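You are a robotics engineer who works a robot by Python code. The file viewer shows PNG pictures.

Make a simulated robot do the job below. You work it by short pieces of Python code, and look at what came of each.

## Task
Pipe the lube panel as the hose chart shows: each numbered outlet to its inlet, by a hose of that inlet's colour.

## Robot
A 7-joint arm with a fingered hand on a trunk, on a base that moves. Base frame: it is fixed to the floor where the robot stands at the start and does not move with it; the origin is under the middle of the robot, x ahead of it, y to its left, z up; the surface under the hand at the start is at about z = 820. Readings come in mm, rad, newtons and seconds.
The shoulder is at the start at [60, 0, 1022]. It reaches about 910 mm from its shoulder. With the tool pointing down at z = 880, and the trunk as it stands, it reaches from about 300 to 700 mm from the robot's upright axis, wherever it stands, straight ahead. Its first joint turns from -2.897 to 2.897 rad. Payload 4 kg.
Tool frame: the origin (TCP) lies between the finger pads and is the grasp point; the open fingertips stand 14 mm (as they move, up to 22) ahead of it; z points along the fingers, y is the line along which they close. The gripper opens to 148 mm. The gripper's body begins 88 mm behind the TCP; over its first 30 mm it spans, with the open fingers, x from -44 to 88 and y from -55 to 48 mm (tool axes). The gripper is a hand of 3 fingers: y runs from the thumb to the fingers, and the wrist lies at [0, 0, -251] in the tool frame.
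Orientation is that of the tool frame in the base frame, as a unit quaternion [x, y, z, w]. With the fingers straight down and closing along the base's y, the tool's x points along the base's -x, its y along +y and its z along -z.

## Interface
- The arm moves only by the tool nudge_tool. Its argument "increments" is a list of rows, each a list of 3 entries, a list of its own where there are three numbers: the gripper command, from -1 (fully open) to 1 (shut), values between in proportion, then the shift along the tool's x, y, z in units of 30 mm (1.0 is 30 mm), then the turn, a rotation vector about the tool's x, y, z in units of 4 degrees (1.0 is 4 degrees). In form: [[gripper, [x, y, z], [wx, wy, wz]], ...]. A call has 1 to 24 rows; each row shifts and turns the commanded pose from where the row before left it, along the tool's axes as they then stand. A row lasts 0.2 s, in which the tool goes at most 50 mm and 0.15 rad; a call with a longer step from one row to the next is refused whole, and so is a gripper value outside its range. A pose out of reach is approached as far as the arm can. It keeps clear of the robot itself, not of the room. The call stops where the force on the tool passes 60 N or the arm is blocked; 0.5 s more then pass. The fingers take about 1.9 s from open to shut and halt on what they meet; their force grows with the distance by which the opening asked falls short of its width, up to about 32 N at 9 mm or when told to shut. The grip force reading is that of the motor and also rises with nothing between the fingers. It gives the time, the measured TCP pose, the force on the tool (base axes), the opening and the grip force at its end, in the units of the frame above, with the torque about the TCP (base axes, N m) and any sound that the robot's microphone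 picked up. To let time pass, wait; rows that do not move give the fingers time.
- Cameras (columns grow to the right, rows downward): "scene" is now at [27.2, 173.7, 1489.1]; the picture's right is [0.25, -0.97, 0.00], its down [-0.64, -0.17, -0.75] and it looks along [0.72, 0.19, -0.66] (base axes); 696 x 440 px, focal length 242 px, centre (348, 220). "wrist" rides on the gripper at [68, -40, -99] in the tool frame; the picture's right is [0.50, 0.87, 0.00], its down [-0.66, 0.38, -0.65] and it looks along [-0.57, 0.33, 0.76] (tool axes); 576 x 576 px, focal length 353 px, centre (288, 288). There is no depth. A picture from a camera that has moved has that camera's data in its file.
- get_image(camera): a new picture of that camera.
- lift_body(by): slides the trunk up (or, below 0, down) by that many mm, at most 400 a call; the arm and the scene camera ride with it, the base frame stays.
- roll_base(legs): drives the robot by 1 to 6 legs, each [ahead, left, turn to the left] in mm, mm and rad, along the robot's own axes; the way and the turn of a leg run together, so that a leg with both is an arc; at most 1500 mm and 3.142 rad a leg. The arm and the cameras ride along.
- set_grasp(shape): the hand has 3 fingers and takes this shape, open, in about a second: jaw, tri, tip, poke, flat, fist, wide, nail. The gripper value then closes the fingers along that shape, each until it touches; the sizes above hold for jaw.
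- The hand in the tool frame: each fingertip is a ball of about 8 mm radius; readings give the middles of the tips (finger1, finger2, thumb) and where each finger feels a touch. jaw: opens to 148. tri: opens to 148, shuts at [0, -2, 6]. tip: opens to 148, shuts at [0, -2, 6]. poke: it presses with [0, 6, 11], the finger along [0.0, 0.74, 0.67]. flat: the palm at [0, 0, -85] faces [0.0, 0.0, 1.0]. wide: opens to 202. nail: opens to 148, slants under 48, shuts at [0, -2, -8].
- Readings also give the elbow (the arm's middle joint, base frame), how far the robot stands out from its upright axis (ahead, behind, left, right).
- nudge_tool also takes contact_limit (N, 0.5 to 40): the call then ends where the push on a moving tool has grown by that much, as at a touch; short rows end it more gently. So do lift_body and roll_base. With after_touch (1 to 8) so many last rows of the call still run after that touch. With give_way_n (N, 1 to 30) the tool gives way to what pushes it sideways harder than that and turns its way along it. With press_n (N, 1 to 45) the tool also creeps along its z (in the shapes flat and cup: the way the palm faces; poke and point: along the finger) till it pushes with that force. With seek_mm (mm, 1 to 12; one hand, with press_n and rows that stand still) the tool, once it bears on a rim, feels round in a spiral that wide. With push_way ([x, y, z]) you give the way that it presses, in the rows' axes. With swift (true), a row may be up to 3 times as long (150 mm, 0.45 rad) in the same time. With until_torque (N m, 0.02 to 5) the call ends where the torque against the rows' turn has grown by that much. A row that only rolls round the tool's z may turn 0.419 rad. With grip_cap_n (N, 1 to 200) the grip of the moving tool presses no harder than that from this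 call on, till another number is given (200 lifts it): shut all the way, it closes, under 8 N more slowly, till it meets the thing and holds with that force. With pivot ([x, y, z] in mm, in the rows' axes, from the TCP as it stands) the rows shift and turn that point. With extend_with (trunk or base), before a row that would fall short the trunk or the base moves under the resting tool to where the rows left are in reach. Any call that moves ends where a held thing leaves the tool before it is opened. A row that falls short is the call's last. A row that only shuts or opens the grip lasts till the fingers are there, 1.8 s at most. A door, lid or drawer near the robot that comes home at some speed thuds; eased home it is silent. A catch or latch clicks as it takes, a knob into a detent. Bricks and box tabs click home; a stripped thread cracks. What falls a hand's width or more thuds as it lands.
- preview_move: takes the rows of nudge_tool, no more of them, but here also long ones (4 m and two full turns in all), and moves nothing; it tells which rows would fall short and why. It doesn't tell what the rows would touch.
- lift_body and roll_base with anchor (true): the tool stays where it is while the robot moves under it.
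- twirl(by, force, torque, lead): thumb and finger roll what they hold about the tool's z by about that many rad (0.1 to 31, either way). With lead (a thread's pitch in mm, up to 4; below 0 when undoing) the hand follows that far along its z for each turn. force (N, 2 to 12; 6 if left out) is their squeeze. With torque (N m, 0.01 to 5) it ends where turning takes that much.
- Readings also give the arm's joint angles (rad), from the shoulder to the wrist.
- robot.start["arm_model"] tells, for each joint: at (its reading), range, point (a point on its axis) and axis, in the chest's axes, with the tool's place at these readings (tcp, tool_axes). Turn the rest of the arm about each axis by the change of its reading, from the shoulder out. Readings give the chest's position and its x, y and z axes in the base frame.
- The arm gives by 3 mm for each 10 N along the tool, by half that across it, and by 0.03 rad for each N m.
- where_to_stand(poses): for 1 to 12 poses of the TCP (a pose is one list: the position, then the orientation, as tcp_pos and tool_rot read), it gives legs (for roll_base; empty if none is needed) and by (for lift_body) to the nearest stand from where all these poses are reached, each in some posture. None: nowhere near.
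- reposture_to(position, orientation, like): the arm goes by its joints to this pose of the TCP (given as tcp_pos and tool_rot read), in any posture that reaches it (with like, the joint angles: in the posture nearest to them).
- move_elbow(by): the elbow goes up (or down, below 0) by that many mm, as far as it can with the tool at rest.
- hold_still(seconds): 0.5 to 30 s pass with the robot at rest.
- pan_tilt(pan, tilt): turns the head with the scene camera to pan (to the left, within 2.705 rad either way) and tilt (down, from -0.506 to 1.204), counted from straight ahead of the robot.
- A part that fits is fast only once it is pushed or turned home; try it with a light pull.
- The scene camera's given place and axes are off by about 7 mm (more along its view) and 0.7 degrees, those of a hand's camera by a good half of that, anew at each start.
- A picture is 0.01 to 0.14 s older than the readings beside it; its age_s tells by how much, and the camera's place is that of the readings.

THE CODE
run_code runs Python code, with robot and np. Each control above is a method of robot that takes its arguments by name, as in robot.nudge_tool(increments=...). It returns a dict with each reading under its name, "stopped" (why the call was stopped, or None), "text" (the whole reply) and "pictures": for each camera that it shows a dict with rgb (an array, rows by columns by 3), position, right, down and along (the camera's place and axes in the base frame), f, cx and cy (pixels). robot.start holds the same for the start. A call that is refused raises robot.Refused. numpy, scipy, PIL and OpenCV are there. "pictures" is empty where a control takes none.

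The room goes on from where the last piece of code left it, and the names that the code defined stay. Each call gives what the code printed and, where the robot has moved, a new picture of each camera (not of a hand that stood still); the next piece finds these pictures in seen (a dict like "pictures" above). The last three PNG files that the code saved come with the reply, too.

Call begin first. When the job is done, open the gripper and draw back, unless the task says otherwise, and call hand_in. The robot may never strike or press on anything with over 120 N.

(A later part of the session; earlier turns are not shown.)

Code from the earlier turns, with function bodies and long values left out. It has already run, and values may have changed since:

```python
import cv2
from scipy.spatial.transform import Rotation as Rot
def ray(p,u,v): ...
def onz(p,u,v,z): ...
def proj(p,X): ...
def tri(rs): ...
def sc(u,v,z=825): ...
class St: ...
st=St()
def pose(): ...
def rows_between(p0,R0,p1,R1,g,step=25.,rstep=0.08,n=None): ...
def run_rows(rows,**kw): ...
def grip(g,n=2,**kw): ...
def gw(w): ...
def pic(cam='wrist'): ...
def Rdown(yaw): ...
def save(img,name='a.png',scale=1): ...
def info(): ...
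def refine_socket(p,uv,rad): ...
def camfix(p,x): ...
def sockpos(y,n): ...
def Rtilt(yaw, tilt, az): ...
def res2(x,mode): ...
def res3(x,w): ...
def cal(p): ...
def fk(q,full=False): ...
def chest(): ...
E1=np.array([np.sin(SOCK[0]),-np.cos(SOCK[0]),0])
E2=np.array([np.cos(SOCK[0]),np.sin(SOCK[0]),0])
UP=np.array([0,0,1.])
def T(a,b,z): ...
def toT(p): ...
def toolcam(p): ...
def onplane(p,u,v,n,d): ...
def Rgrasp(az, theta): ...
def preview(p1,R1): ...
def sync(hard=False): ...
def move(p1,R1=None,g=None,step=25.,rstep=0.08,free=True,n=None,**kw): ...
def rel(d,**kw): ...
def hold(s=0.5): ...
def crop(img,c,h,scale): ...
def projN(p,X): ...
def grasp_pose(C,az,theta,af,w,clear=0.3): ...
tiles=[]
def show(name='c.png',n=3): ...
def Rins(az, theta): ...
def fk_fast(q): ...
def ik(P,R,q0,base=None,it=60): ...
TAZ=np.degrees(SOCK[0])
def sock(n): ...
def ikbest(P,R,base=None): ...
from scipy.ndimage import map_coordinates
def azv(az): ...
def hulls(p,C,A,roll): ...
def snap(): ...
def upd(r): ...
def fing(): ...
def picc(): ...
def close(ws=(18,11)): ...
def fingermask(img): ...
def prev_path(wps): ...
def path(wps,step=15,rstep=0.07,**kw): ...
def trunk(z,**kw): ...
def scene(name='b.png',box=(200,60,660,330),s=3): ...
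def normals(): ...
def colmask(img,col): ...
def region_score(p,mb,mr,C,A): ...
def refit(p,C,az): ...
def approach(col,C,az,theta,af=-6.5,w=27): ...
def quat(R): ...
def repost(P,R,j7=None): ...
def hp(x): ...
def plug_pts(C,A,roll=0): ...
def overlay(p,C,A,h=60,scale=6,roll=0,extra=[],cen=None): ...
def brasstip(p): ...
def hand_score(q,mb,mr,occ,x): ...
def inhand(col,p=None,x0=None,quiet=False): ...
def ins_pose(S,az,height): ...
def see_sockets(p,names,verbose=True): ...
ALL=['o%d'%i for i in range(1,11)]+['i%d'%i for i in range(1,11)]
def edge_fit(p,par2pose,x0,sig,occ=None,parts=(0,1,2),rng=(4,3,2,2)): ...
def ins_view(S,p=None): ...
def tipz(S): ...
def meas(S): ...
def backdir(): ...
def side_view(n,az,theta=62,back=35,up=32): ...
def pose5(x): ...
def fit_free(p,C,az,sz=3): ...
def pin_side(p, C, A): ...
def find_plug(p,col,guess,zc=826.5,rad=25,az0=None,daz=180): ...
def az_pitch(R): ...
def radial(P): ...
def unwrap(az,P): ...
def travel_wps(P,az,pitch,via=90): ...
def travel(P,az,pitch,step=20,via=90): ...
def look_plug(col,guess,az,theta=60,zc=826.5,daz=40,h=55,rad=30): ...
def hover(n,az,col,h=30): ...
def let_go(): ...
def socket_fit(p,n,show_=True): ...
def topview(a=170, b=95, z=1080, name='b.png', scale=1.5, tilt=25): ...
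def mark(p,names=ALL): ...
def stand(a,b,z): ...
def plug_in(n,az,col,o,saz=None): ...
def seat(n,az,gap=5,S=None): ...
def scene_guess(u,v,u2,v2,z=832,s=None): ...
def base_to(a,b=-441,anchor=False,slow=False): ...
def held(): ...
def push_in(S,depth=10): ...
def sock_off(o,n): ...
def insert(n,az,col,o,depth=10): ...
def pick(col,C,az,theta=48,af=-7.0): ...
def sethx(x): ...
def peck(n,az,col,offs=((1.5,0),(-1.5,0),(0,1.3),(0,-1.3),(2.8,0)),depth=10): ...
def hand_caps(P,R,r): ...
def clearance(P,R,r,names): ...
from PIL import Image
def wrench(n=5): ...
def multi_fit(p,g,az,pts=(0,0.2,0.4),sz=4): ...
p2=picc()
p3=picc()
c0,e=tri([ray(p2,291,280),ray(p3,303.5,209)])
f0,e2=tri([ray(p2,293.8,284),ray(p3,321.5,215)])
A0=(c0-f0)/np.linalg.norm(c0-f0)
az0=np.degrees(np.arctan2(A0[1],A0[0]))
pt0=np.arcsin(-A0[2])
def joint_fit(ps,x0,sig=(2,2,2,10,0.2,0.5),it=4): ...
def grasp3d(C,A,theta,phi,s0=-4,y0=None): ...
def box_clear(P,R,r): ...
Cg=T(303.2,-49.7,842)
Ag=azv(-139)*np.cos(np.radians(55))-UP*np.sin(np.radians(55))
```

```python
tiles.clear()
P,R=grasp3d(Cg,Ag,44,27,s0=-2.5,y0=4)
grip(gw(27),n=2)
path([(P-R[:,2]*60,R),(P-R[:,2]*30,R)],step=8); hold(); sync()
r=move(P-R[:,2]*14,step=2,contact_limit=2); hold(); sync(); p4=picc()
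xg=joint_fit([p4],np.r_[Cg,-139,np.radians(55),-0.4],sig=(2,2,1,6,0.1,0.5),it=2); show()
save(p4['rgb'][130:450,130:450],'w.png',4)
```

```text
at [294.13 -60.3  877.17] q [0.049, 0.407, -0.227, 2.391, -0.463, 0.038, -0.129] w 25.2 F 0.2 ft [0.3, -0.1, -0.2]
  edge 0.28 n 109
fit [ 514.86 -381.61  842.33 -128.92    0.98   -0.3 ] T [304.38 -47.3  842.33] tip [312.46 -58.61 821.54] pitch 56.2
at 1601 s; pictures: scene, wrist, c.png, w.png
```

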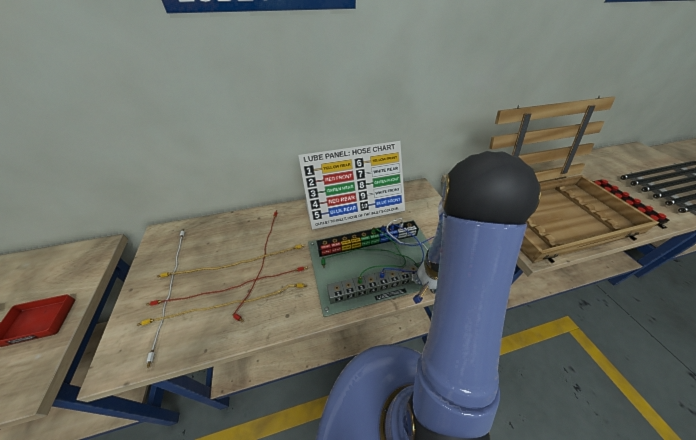

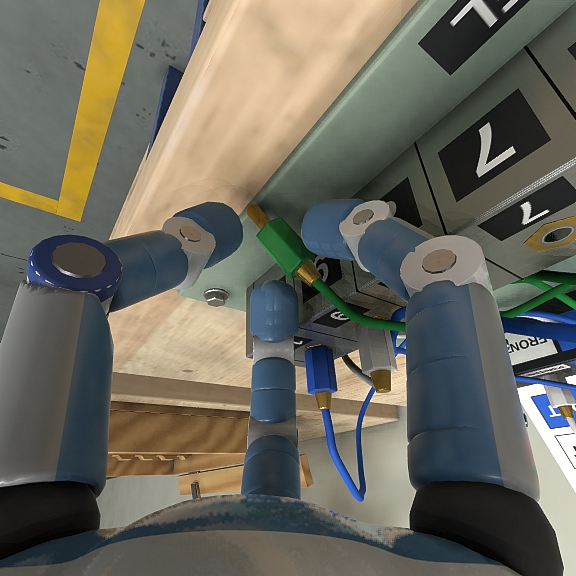

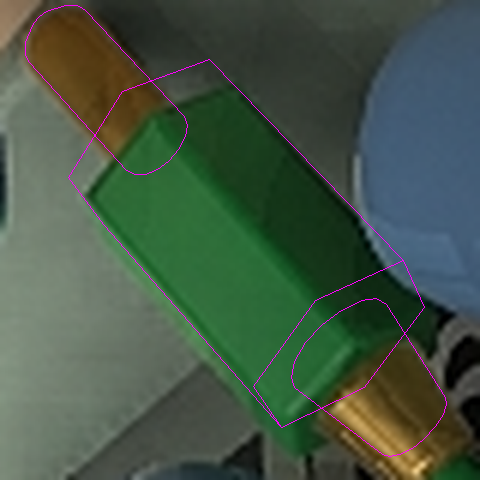

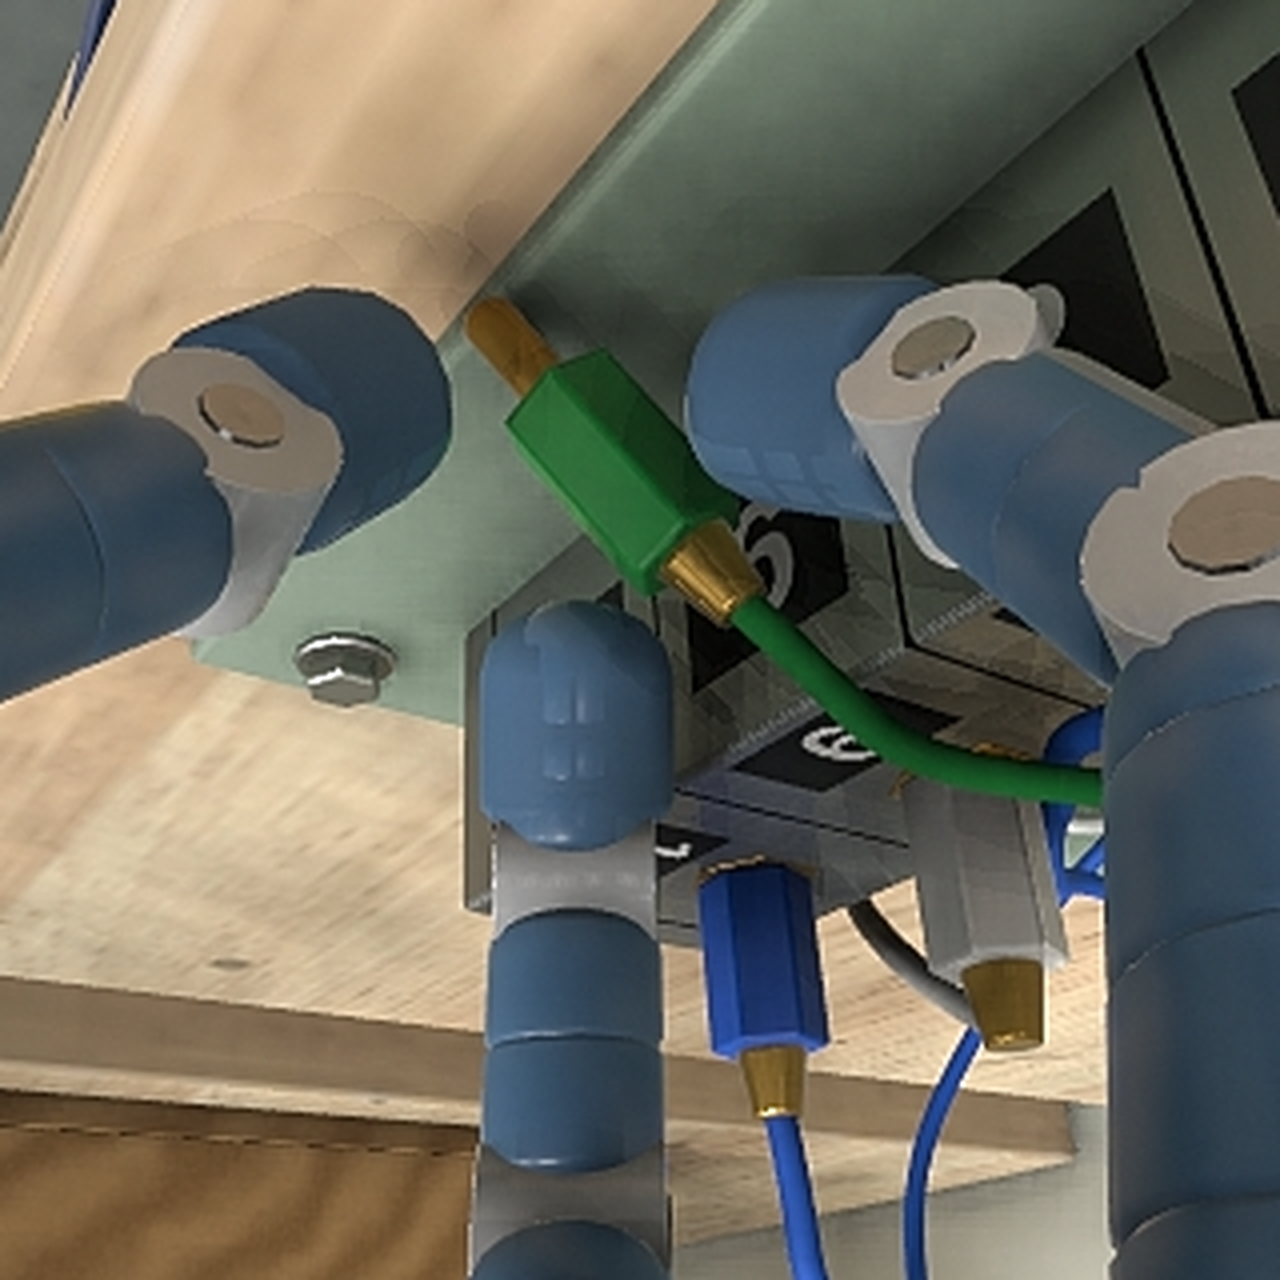

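```python
tiles.clear()
tp=onz(p4,130+485/4,130+312/4,827.3); print(toT(tp))
A_=azv(-137)*np.cos(np.radians(52))-UP*np.sin(np.radians(52))
for ro in (-0.4,0.1):
    xg=joint_fit([p4],np.r_[tp-25*A_,-137,np.radians(52),ro],sig=(3,3,2,10,0.2,0.5),it=3)
show()
```

```text
[307.05 -61.07 827.3 ]
  edge 0.28 n 135
fit [ 513.49 -378.57  847.3  -139.38    0.94   -0.49] T [301.09 -47.8  847.3 ] tip [307.31 -61.1  827.06] pitch 54.0
  edge 0.30 n 134
fit [ 513.46 -378.58  847.27 -139.16    0.95    0.55] T [301.09 -47.84 847.27] tip [307.34 -61.08 827.01] pitch 54.2
at 1601 s; pictures: c.png
```

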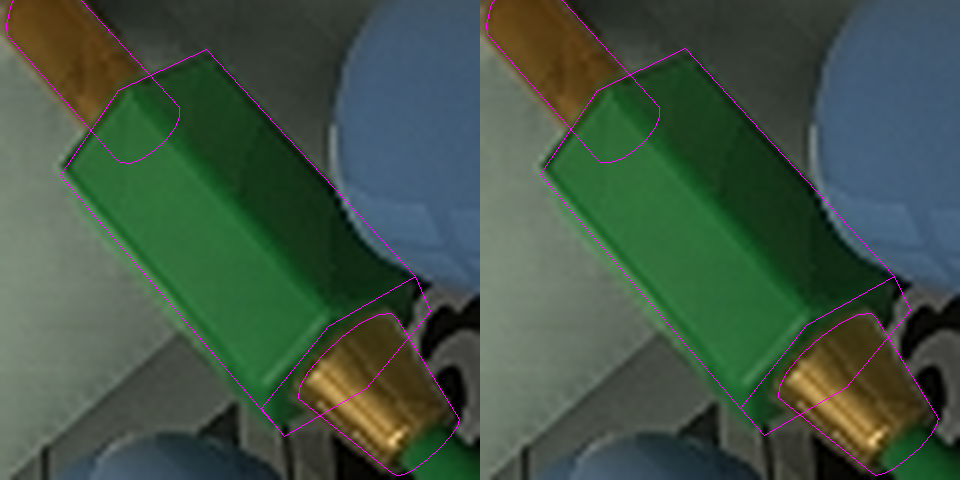

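```python
tiles.clear()
Cg,Ag,_=pose5(xg)
P,R=grasp3d(Cg,Ag,44,27,s0=-3,y0=4); print(box_clear(P,R,20),toT(P),np.degrees(Rot.from_matrix(st.cR.T@R).magnitude()))
grip(gw(25),n=2)
r=move(P-R[:,2]*8,R,step=2,contact_limit=2)
r=move(P,R,step=1,contact_limit=2); print('left',R.T@(P-st.cp)); hold(); fing(); sync(); p5=picc()
xg2=joint_fit([p5],xg,sig=(2,2,1,6,0.1,0.5),it=2); c,A,_=pose5(xg2); print(st.cR.T@(c-st.cp),st.cR.T@A); snap(); show()
```

```text
2.3 [299.24 -51.4  854.63] 0.8637094403974863
STOPPED: stopped in row 8: the force on the tool changed by as much as was asked; the commanded pose now lies on the ro
left [1.04 1.14 0.01]
  w 23.6 F 0.1 [[17.9, 10.5, 6.2], [-18.4, 9.3, 6.2], [0.3, -19.9, 5.6]] touch [None, [-30.2, 22.9, -2.4], None] ft [-1.7, -0.6, -0.1] [508.7, -379.1, 854.7]
  edge 0.21 n 119
fit [ 512.97 -379.83  846.02 -138.81    0.94    0.6 ] T [302.16 -48.65 846.02] tip [308.51 -61.88 825.78] pitch 54.0
[0.38 1.92 9.48] [-0.   -0.7   0.72]
at 1605 s; pictures: scene, wrist, c.png
```

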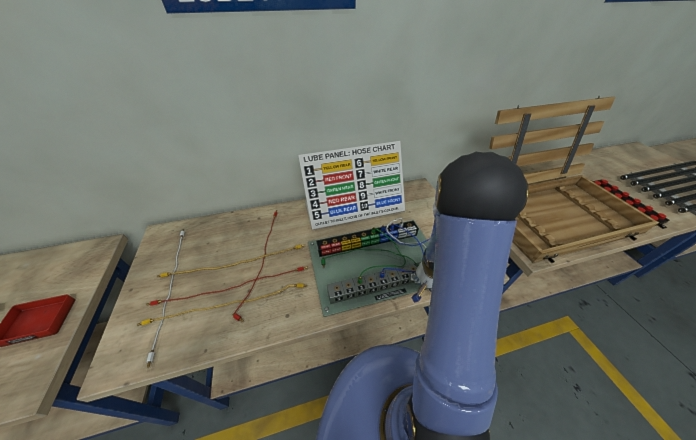

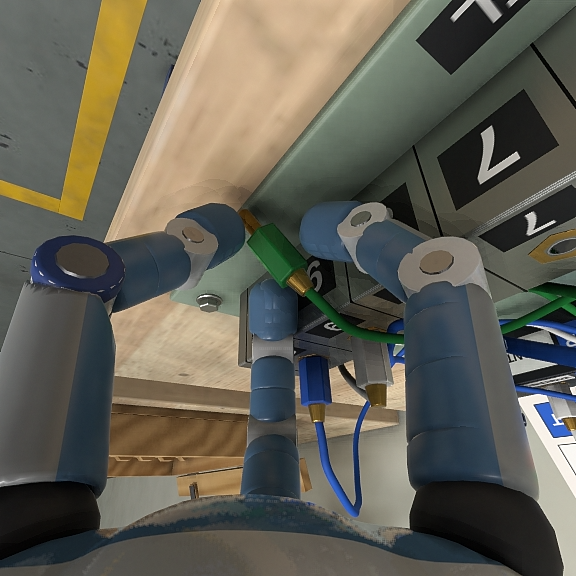

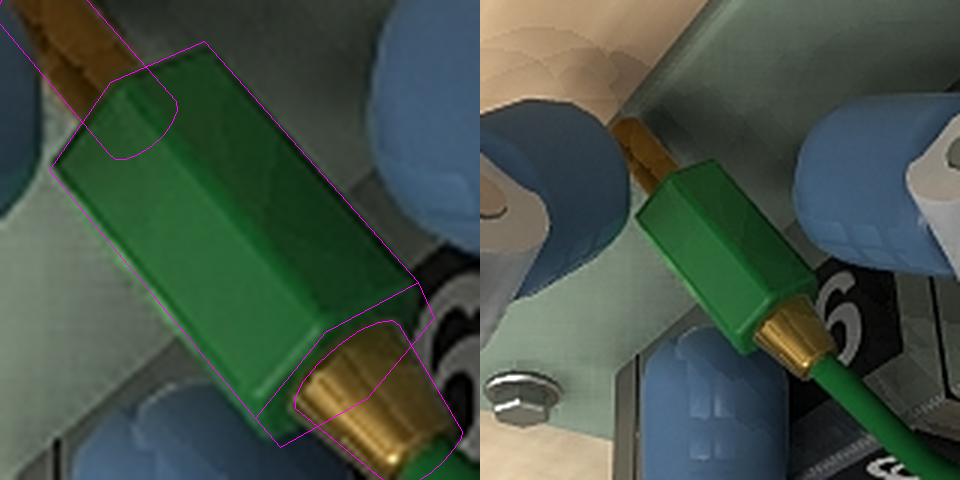

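```python
tiles.clear()
grip(gw(20),n=2,grip_cap_n=3)
r=move(st.cp+st.cR[:,2]*0.8+st.cR[:,1]*0.5,step=1,free=False)
grip(1.0,n=4,grip_cap_n=3); fing(); grip(1.0,n=2,grip_cap_n=6); fing(); snap()
r=move(st.cp+UP*14-E2*3,step=2); grip(1.0,n=3,grip_cap_n=12); hold(2); fing(); sync()
inhand('g'); show()
```

```text
w 13.5 F 2.6 [[12.5, 6.7, 5.9], [-12.2, 7.0, 5.7], [0.0, -15.5, 5.6]] touch [[7.4, 5.4, 4.4], [-7.2, 5.1, 4.2], [1.2, -10.0, 9.6]] ft [-0.5, -0.6, 1.2] [510.4, -377.8, 854.1]
  w 13.0 F 6.1 [[12.2, 6.3, 6.5], [-12.2, 7.0, 5.7], [-0.3, -14.1, 6.5]] touch [[7.8, 4.6, 4.8], [-7.2, 6.1, 4.0], [-0.1, -10.3, 8.9]] ft [-0.7, -0.5, 1.7] [510.4, -377.9, 854.1]
  w 12.9 F 12.2 [[11.0, 5.1, 4.8], [-10.5, 4.6, 4.7], [0.4, -12.1, 4.6]] touch [[6.4, 3.9, 3.6], [-7.0, 4.0, 4.4], [-0.2, -7.2, 8.0]] ft [-0.8, 0.1, 0.1] [506.9, -378.7, 868.6]
inhand [ 0.13  0.84  8.08 30.12  1.53  0.04] tip [  0.79 -11.71  29.7 ] edge 0.35 n 46 fingers s -4.9 h -1.8
at 1613 s; pictures: scene, wrist, c.png
```

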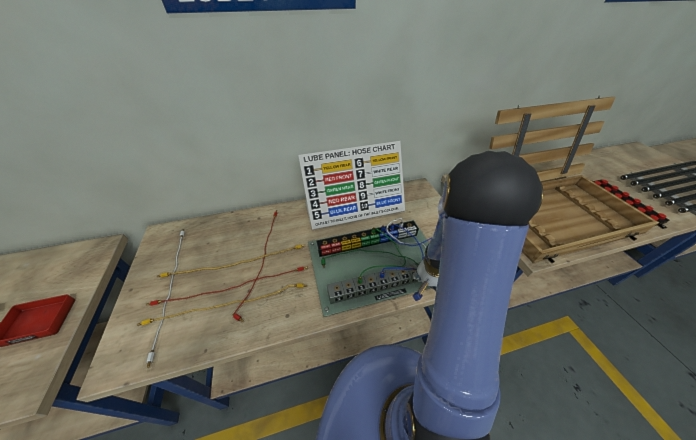

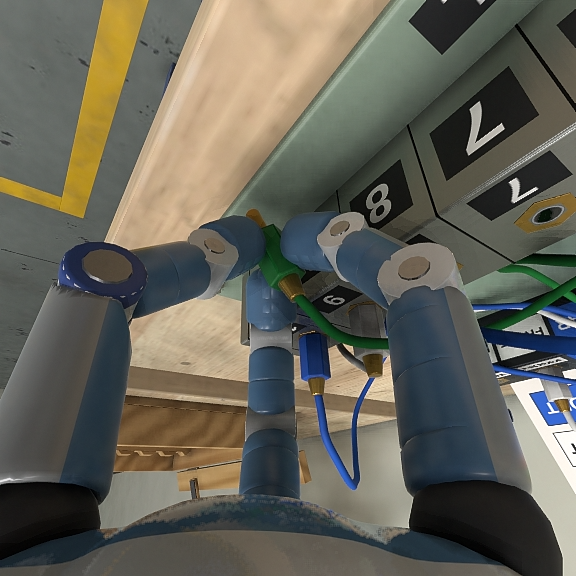

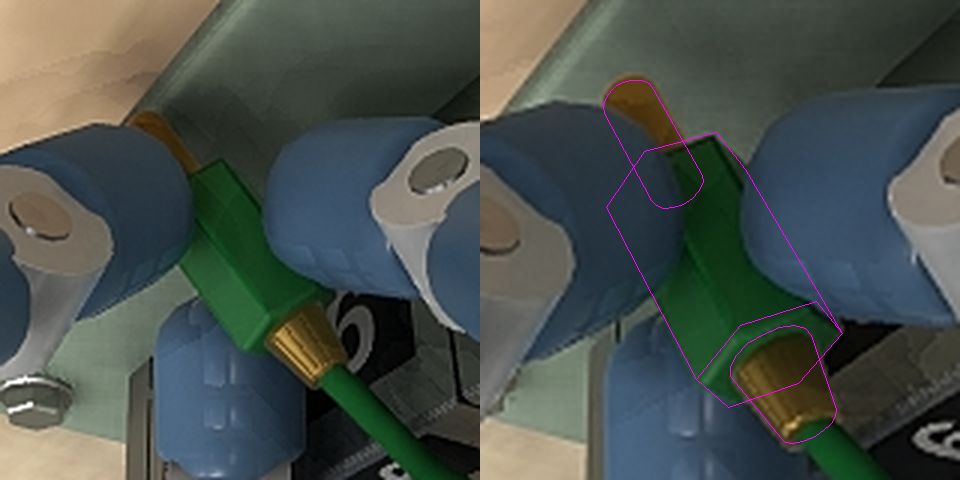

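```python
S=sock('o8')
for a0 in (TAZ-20,TAZ,TAZ+15):
    P,R=ins_pose(S,a0,0); print(a0,clearance(P-UP*10,R,13,['o9','o10']))
    for stn in ((60,-443,1110),(60,-520,1110),(-30,-520,1110),(-30,-520,1050),(20,-560,1080)):
        print('  ',stn,ikbest(P,R,stand(*stn)))
print(st.r['joint angles'])
```

```text
-4.439992284709167 {'o9': 6.9, 'o10': 41.5}
   (60, -443, 1110) (array([-0.1 ,  0.4 , -0.35,  2.43, -0.7 , -0.25,  0.62]), 0, 0.14)
   (60, -520, 1110) (array([-0.04,  0.5 , -0.18,  2.18, -0.87, -0.1 ,  0.86]), 0, 0.38)
   (-30, -520, 1110) (array([ 0.55,  0.59,  0.27,  2.03, -0.81,  0.05,  0.51]), 0, 0.54)
   (-30, -520, 1050) (array([ 0.69,  0.47,  0.44,  2.  , -0.44,  0.2 ,  0.14]), 0, 0.56)
   (20, -560, 1080) (array([ 0.38,  0.53,  0.25,  1.98, -0.68,  0.15,  0.53]), 0, 0.59)
15.560007715290833 {'o9': 5.2, 'o10': 38.1}
   (60, -443, 1110) (array([ 0.75,  0.44,  0.44,  2.38, -1.01, -0.13,  0.36]), 0, 0.19)
   (60, -520, 1110) (array([ 0.68,  0.57,  0.52,  2.15, -0.82,  0.03,  0.24]), 0, 0.42)
   (-30, -520, 1110) (array([ 0.98,  0.74,  0.71,  1.95, -0.6 ,  0.2 , -0.22]), 0, 0.61)
   (-30, -520, 1050) (array([ 1.01,  0.6 ,  0.75,  1.93, -0.25,  0.32, -0.5 ]), 0, 0.63)
   (20, -560, 1080) (array([ 0.78,  0.64,  0.65,  1.93, -0.47,  0.23, -0.17]), 0, 0.63)
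30.560007715290833 {'o9': 7.0, 'o10': 38.9}
   (60, -443, 1110) (array([ 1.23,  0.66,  0.93,  2.3 , -0.69,  0.12, -0.36]), 0, 0.27)
   (60, -520, 1110) (array([ 0.98,  0.73,  0.83,  2.07, -0.62,  0.2 , -0.34]), 0, 0.49)
   (-30, -520, 1110) (array([ 1.11,  0.86,  0.86,  1.85, -0.46,  0.37, -0.69]), 0, 0.71)
   (-30, -520, 1050) (array([ 1.1 ,  0.7 ,  0.84,  1.83, -0.17,  0.48, -0.88]), 0, 0.73)
   (20, -560, 1080) (array([ 0.94,  0.76,  0.81,  1.85, -0.36,  0.37, -0.61]), 0, 0.72)
[0.033, 0.452, -0.241, 2.358, -0.456, 0.033, -0.127]
at 1613 s; pictures: none, as the robot has not moved
```

```python
tiles.clear()
path([(st.cp+UP*65,st.cR)],step=6); held()
base_to(-30,-520,anchor=True); held()
trunk(1055,anchor=True); hold(); sync(True); fing(); print(st.r['joint angles'])
inhand('g',x0=st.hx)
a0=TAZ+8
P,R=ins_pose(S-E2*25,a0,42); path([(P,R)],step=6,rstep=0.04); hold(); sync(); pa=picc()
P,R=ins_pose(S,a0,42); path([(P,R)],step=6); hold(); sync(); pb=picc(); inhand('g',x0=st.hx); o=see_sockets(pb,ALL); show()
save(np.hstack([pa['rgb'],pb['rgb']]),'w.png',1.6) if False else None
Image.fromarray(np.hstack([pa['rgb'],pb['rgb']])).resize((1728,864),Image.LANCZOS).save('w.png')
```

```text
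at [300.02 -54.48 933.48] q [0.192, 0.251, -0.066, 2.335, -0.387, 0.258, -0.241] w 13.0 F 12.5 ft [-0.2, 0.6, -1.3]
base [ -30.44 -518.31] 0.002 tcp [300.34 -54.33 934.1 ] q [0.391, 0.494, 0.056, 1.922, -0.274, 0.415, -0.459]
  w 13.3 F 12.0 [[11.4, 8.0, 5.2], [-10.6, 6.1, 4.8], [0.1, -10.5, 4.2]] touch [[6.8, 4.8, 4.6], [-6.7, 3.5, 2.5], [-0.3, -5.8, 7.6]] ft [-0.3, 0.1, 0.1] [507.2, -379.4, 933.6]
[0.422, 0.401, 0.094, 1.88, -0.234, 0.55, -0.508]
inhand [ 0.23  1.14  7.95 28.03  0.39 -0.21] tip [  0.4  -10.61  30.01] edge 0.32 n 41 fingers s -5.4 h -3.8
at [266.59 -28.7  942.11] q [0.904, 0.456, 0.522, 1.89, 0.281, 0.545, -1.093] w 13.2 F 12.2 ft [0.5, 0.6, -0.7]
at [266.78  -4.79 942.14] q [0.834, 0.489, 0.49, 1.829, 0.246, 0.543, -1.033] w 13.2 F 11.8 ft [-0.2, -0.5, -0.6]
inhand [-0.14  1.5   8.41 26.59  0.57 -0.12] tip [ 0.1  -9.69 30.77] edge 0.31 n 37 fingers s -5.4 h -3.0
sockets {'o7': [-0.25, 0.5]}
at 1626 s; pictures: scene, wrist, c.png, w.png
```

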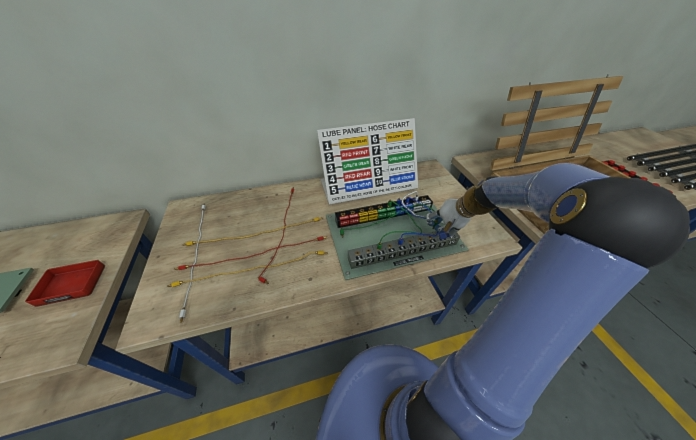

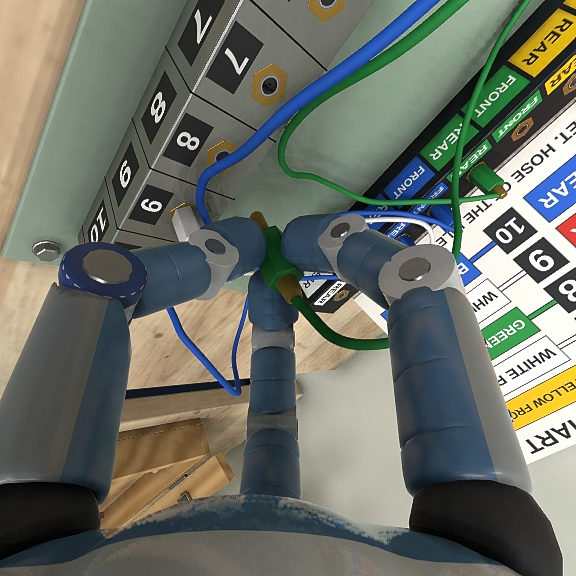

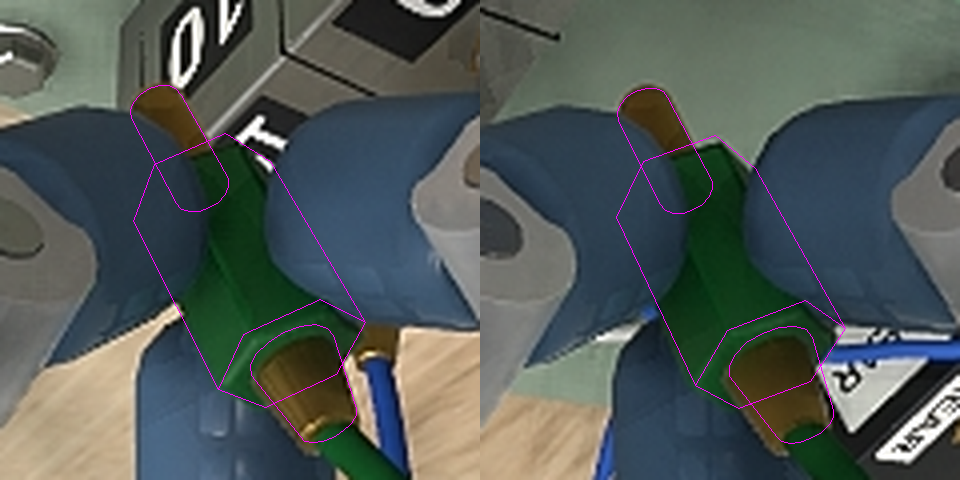

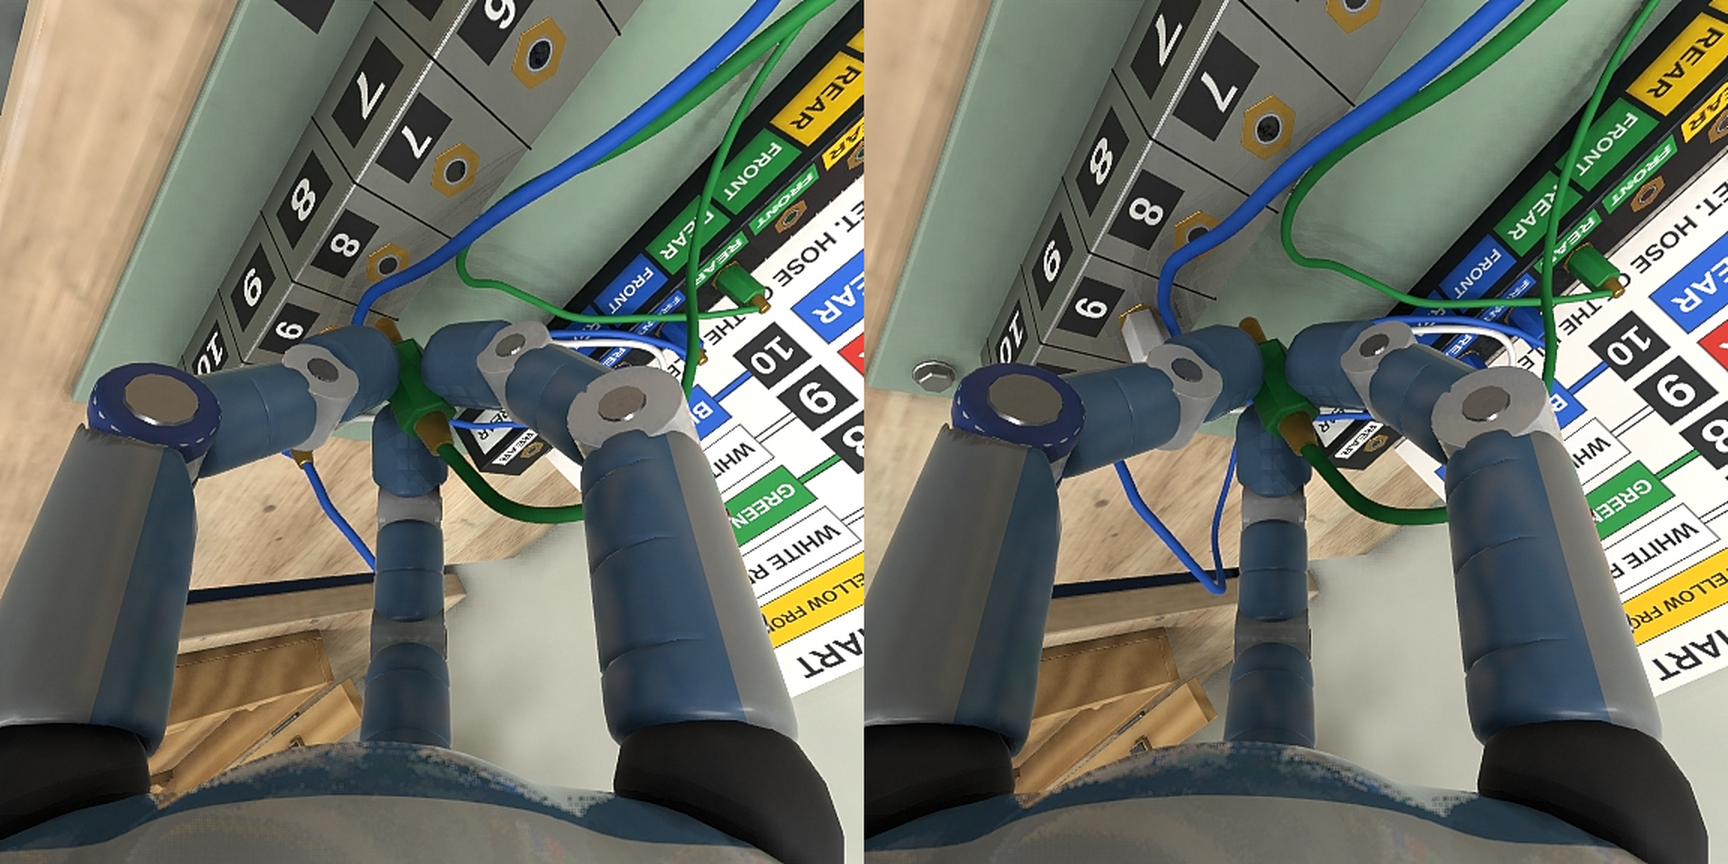

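```python
from skimage.morphology import skeletonize if False else None
```

```text
Traceback (most recent call last):
  File "code127", line 2
    from skimage.morphology import skeletonize if False else None
                                               ^^
SyntaxError: invalid syntax
at 1626 s; pictures: none, as the robot has not moved
```

```python
def ridge(p,col,box=None):
    m=colmask(p['rgb'],col).astype(np.uint8); dt=cv2.GaussianBlur(cv2.distanceTransform(m,cv2.DIST_L2,5),(0,0),1)
    return dt
def hose3d(p,q,col,pix,zr=(828,960)):
    dp=ridge(p,col); dq=ridge(q,col); out=[]
    for u,v in pix:
        w=dp[v-4:v+5,u-4:u+5]; i,j=np.unravel_index(w.argmax(),w.shape); u,v=u+j-4+.5,v+i-4+.5
        o_,d=ray(p,u,v); ts=np.arange(50,300,0.5); X=o_+np.outer(ts,d); X=X[(X[:,2]>zr[0])&(X[:,2]<zr[1])]
        UV=projN(q,X)-.5; s=map_coordinates(dq,[UV[:,1],UV[:,0]],order=1)
        out.append(toT(X[s.argmax()])); print((u,v),toT(X[s.argmax()]),round(s.max(),1))
    return out
_=hose3d(pb,pa,'b',[(400,28),(360,62),(320,88),(280,116),(250,145),(225,162),(204,178),(201,200)],zr=(868,960))
```

```text
(np.float64(401.5), np.float64(24.5)) [187.8  -12.18 925.02] 4.9
(np.float64(356.5), np.float64(60.5)) [201.09 -15.84 923.36] 4.5
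(np.float64(316.5), np.float64(88.5)) [213.17 -20.56 922.14] 4.4
(np.float64(284.5), np.float64(113.5)) [224.78 -20.65 916.61] 4.4
(np.float64(254.5), np.float64(141.5)) [238.96 -19.53 910.23] 4.0
(np.float64(229.5), np.float64(160.5)) [251.16 -20.01 904.77] 3.6
(np.float64(207.5), np.float64(174.5)) [264.32 -18.46 895.09] 3.5
(np.float64(200.5), np.float64(196.5)) [282.57  -6.94 881.56] 3.1
at 1626 s; pictures: none, as the robot has not moved
```

```python
tiles.clear()
S=sock('o8')+sock_off(o,'o8'); st.S=S
P,R=ins_pose(S+E2*9,a0,40); move(P,R,step=4)
P,R=ins_pose(S+E2*9,a0,9); r=move(P,R,step=3,contact_limit=3); hold(); sync(); held(); ins_view(S)
P,R=ins_pose(S,a0,7); r=move(P,R,step=2,contact_limit=3); hold(); sync(); fing(); inhand('g',x0=st.hx); ins_view(S); show()
```

```text
w 13.3 F 12.1 [[11.6, 6.9, 4.9], [-11.1, 5.0, 4.4], [0.1, -10.5, 4.2]] touch [[6.6, 3.7, 4.0], [-7.0, 3.7, 2.8], [-0.1, -6.4, 6.5]] ft [0.0, -0.3, 0.7] [545.7, -333.5, 907.0]
inhand [ 0.06  1.13  6.1  21.17 -1.28 -0.01] tip [-0.5  -7.9  29.41] edge 0.30 n 29 fingers s -3.1 h -4.0
at 1632 s; pictures: scene, wrist, c.png
```

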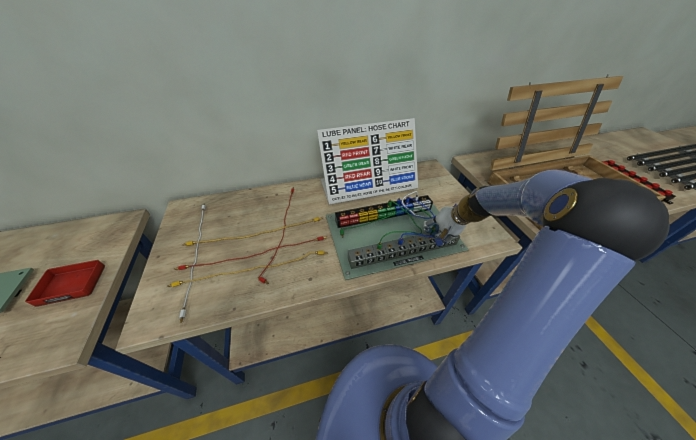

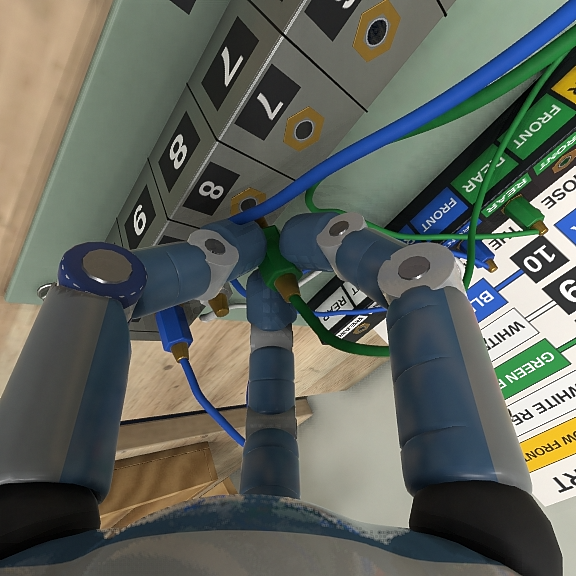

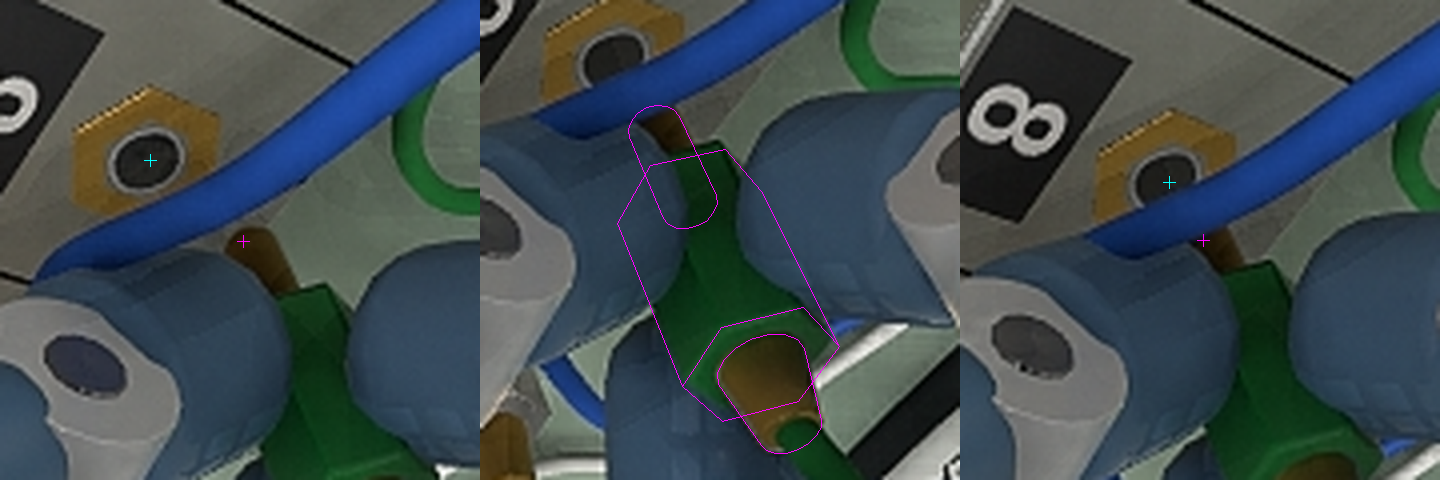

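```python
tiles.clear()
move(st.cp+E2*9,step=2); hold(1.5); sync(); fing()
p=pic(); xs=[]
for th in (18,22,26):
    x0=st.hx.copy(); x0[1:4]=[1.3,7.5,th]; xs.append(inhand('g',p=p,x0=x0))
show()
```

```text
w 13.3 F 11.9 [[11.6, 6.9, 4.9], [-11.1, 5.0, 4.4], [0.1, -10.5, 4.2]] touch [[7.2, 4.1, 4.5], [-7.0, 3.4, 2.9], [0.4, -6.4, 7.3]] ft [0.3, 0.7, -0.8] [553.8, -332.3, 907.6]
inhand [-0.03  0.71  7.69 21.95 -0.93 -0.06] tip [-0.43 -8.63 30.88] edge 0.29 n 38 fingers s -4.8 h -3.7
inhand [-0.03  0.73  7.66 22.08 -0.82 -0.08] tip [-0.38 -8.66 30.82] edge 0.26 n 39 fingers s -4.8 h -3.7
inhand [-0.04  0.7   7.77 21.95 -0.95 -0.06] tip [-0.46 -8.64 30.95] edge 0.28 n 37 fingers s -4.9 h -3.7
at 1635 s; pictures: scene, wrist, c.png
```

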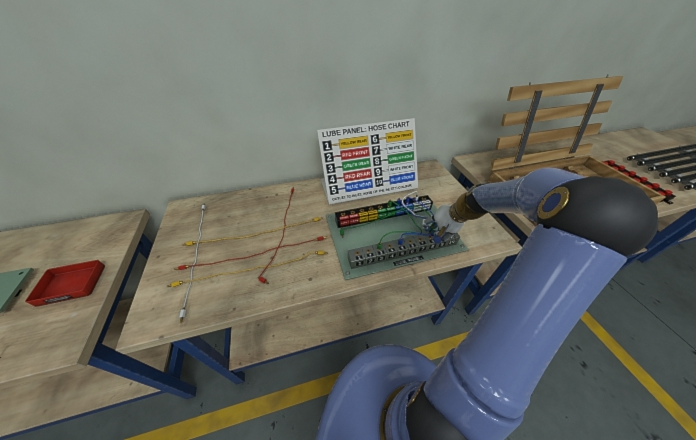

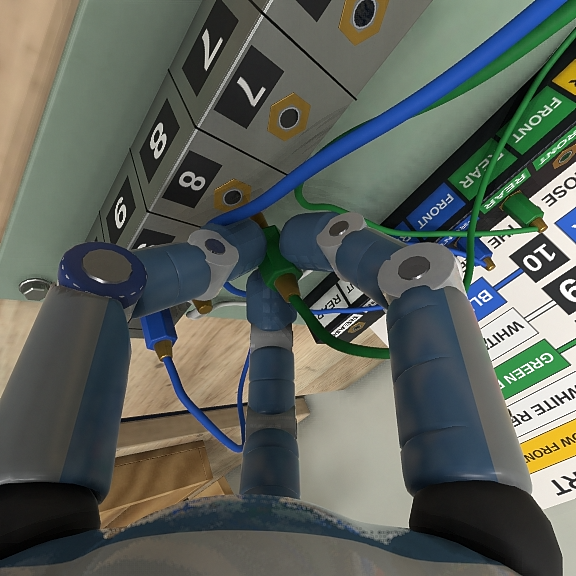

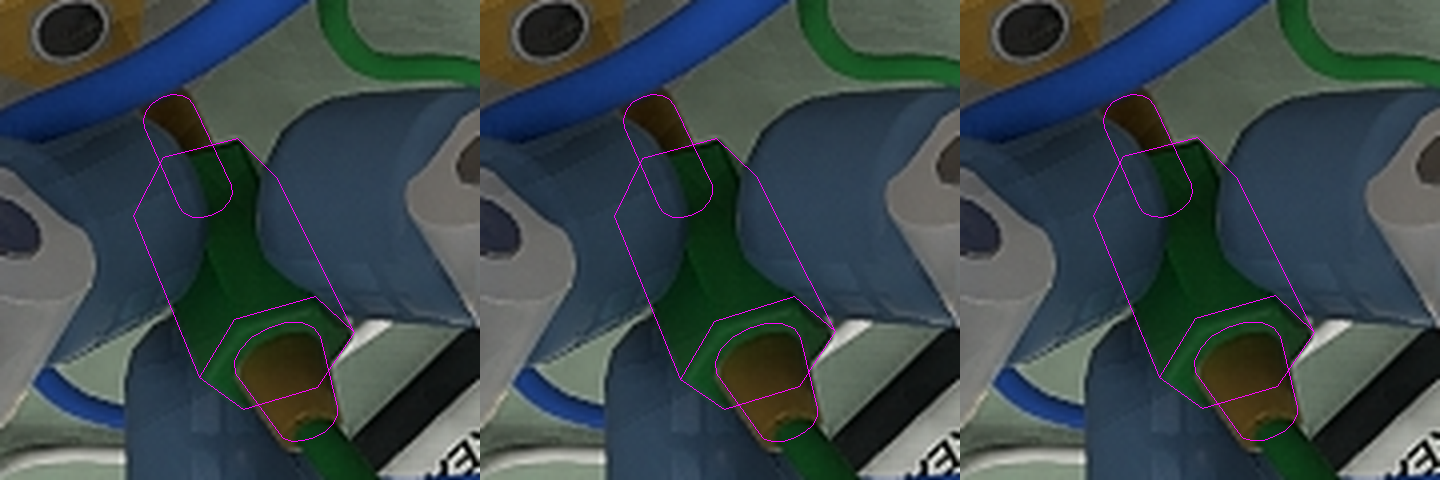

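```python
tiles.clear()
sethx([-0.03,0.9,7.6,22.6,-0.7,-0.06]); print(st.tip)
P,R=ins_pose(S,a0,6); move(P,R,step=2,rstep=0.02); hold(); sync(); ins_view(S)
P,R=ins_pose(S,a0,2); move(P,R,step=2); hold(); sync(); ins_view(S)
d,F=push_in(S,9.5); fing(); ins_view(S); show()
```

```text
[-0.34 -8.71 30.68]
  -1.2/-0.3;  0.4/0.2;  2.4/0.9;  4.2/3.0;  6.6/3.6;  7.9/3.9;  10.2/6.9;[0.57, -0.95, 6.89]
  w 14.1 F 12.4 [[11.6, 6.9, 4.9], [-10.2, 5.1, 4.2], [0.1, -10.5, 4.2]] touch [[7.1, 4.1, 3.7], [-6.2, 2.7, 3.3], [-0.7, -6.0, 5.8]] ft [-0.6, -0.7, 7.1] [545.2, -333.7, 890.3]
at 1644 s; pictures: scene, wrist, c.png
```

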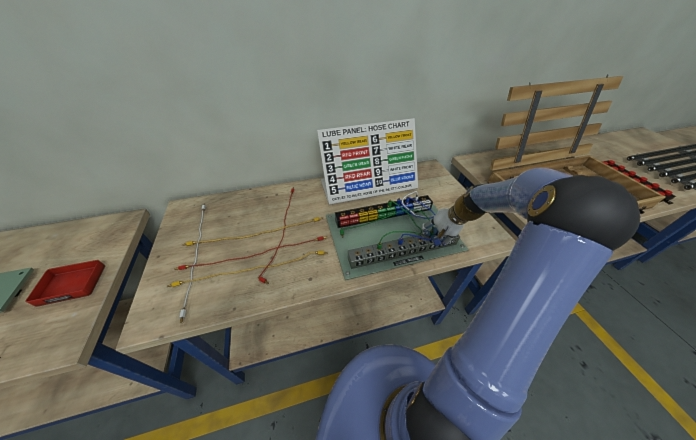

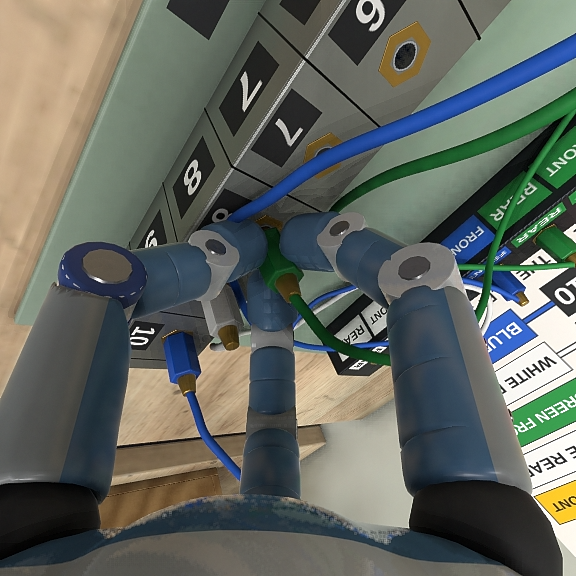

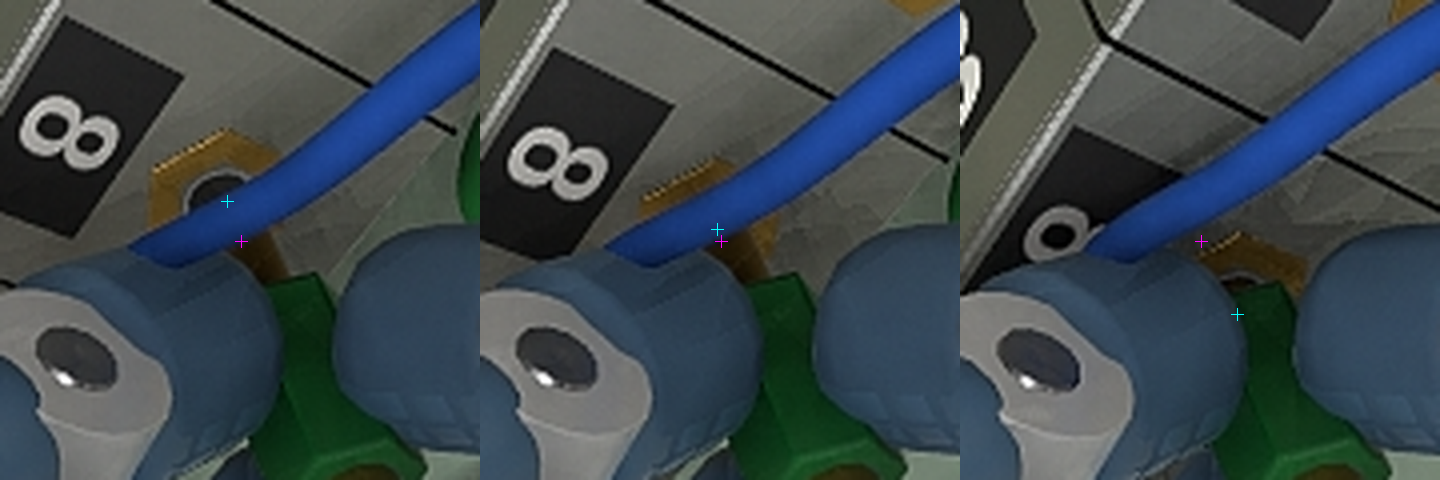

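```python
tiles.clear()
def let_go2(w=21):
    F=st.r.get('mean force') or [0,0,0]
    rel(UP*min(3.5,max(0,F[2])*0.45),step=2,free=False)
    rel(UP*3,g=gw(w),n=4,free=False); rel(UP*12+backdir()*3,step=4,free=False); rel(backdir()*8+UP*25,step=8); grip(gw(27),n=1)
let_go2(); snap(); seat('o8',TAZ); show()
```

```text
at [265.82   0.38 943.95] q [0.382, 0.649, 0.164, 1.381, -0.11, 1.119, -0.466] w 26.8 F 0.1 ft [0.4, 0.0, 0.5]
  >> heard: snap
  seat o8 43.8/3 43.3/6 41.1/8 41.1/10 40.1/11 36.3/10* 35.6/9 35.5/13 35.1/15 35.0/21 34.8/23 [-0.67, -0.26, 23.12] w 6.4 tips z 4.7
at 1671 s; pictures: scene, wrist, c.png
```

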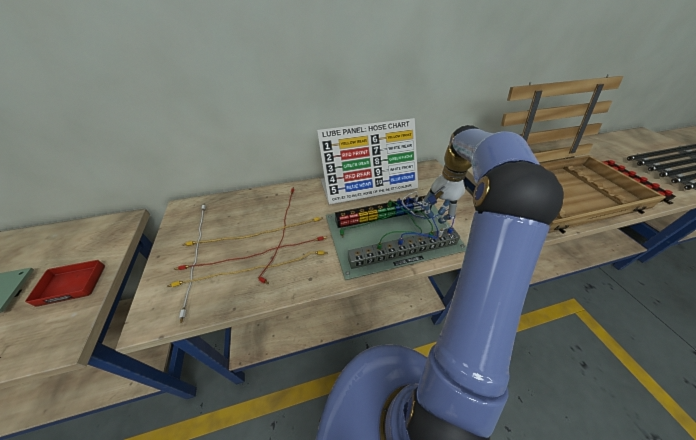

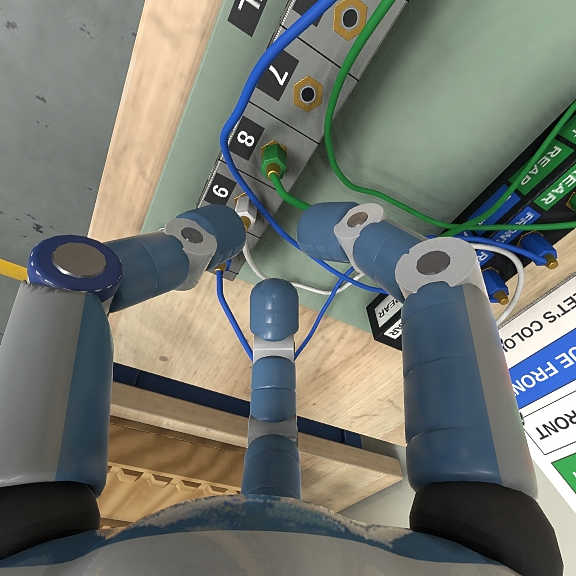

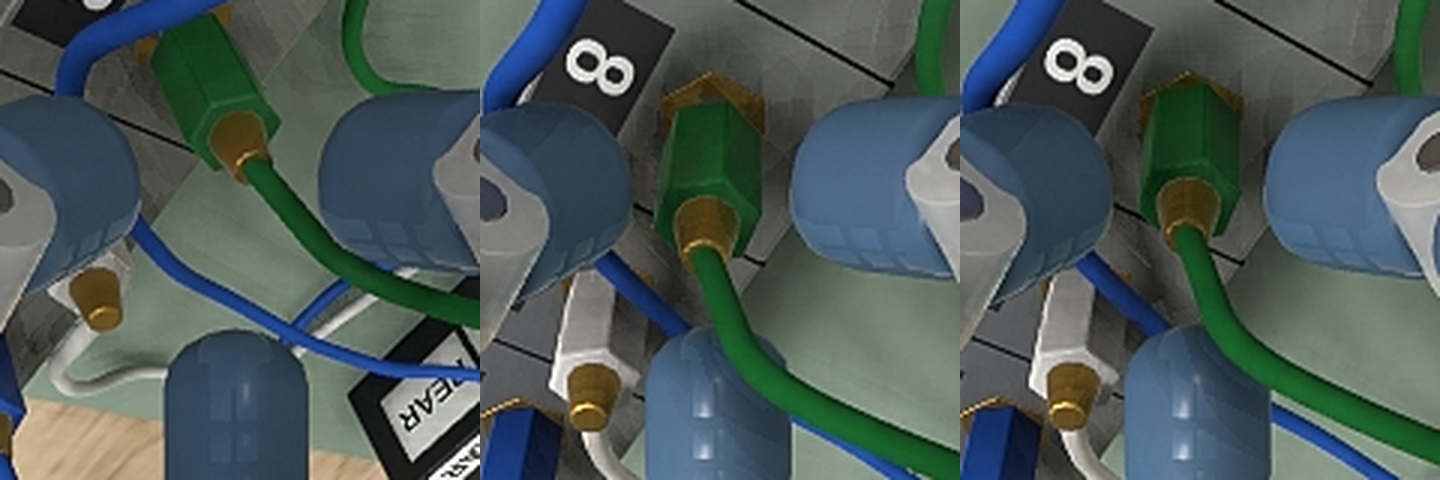

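```python
tiles.clear()
move(st.cp+UP*60,step=15)
base_to(-120,-441); trunk(1090)
s=scene('b.png',(300,130,600,330),5)
```

```text
base [-115.51 -440.95] 0.0 tcp [ 177.34   76.14 1038.7 ] q [0.375, 0.581, 0.164, 1.196, -0.091, 1.37, -0.485]
at 1675 s; pictures: scene, wrist, b.png
```

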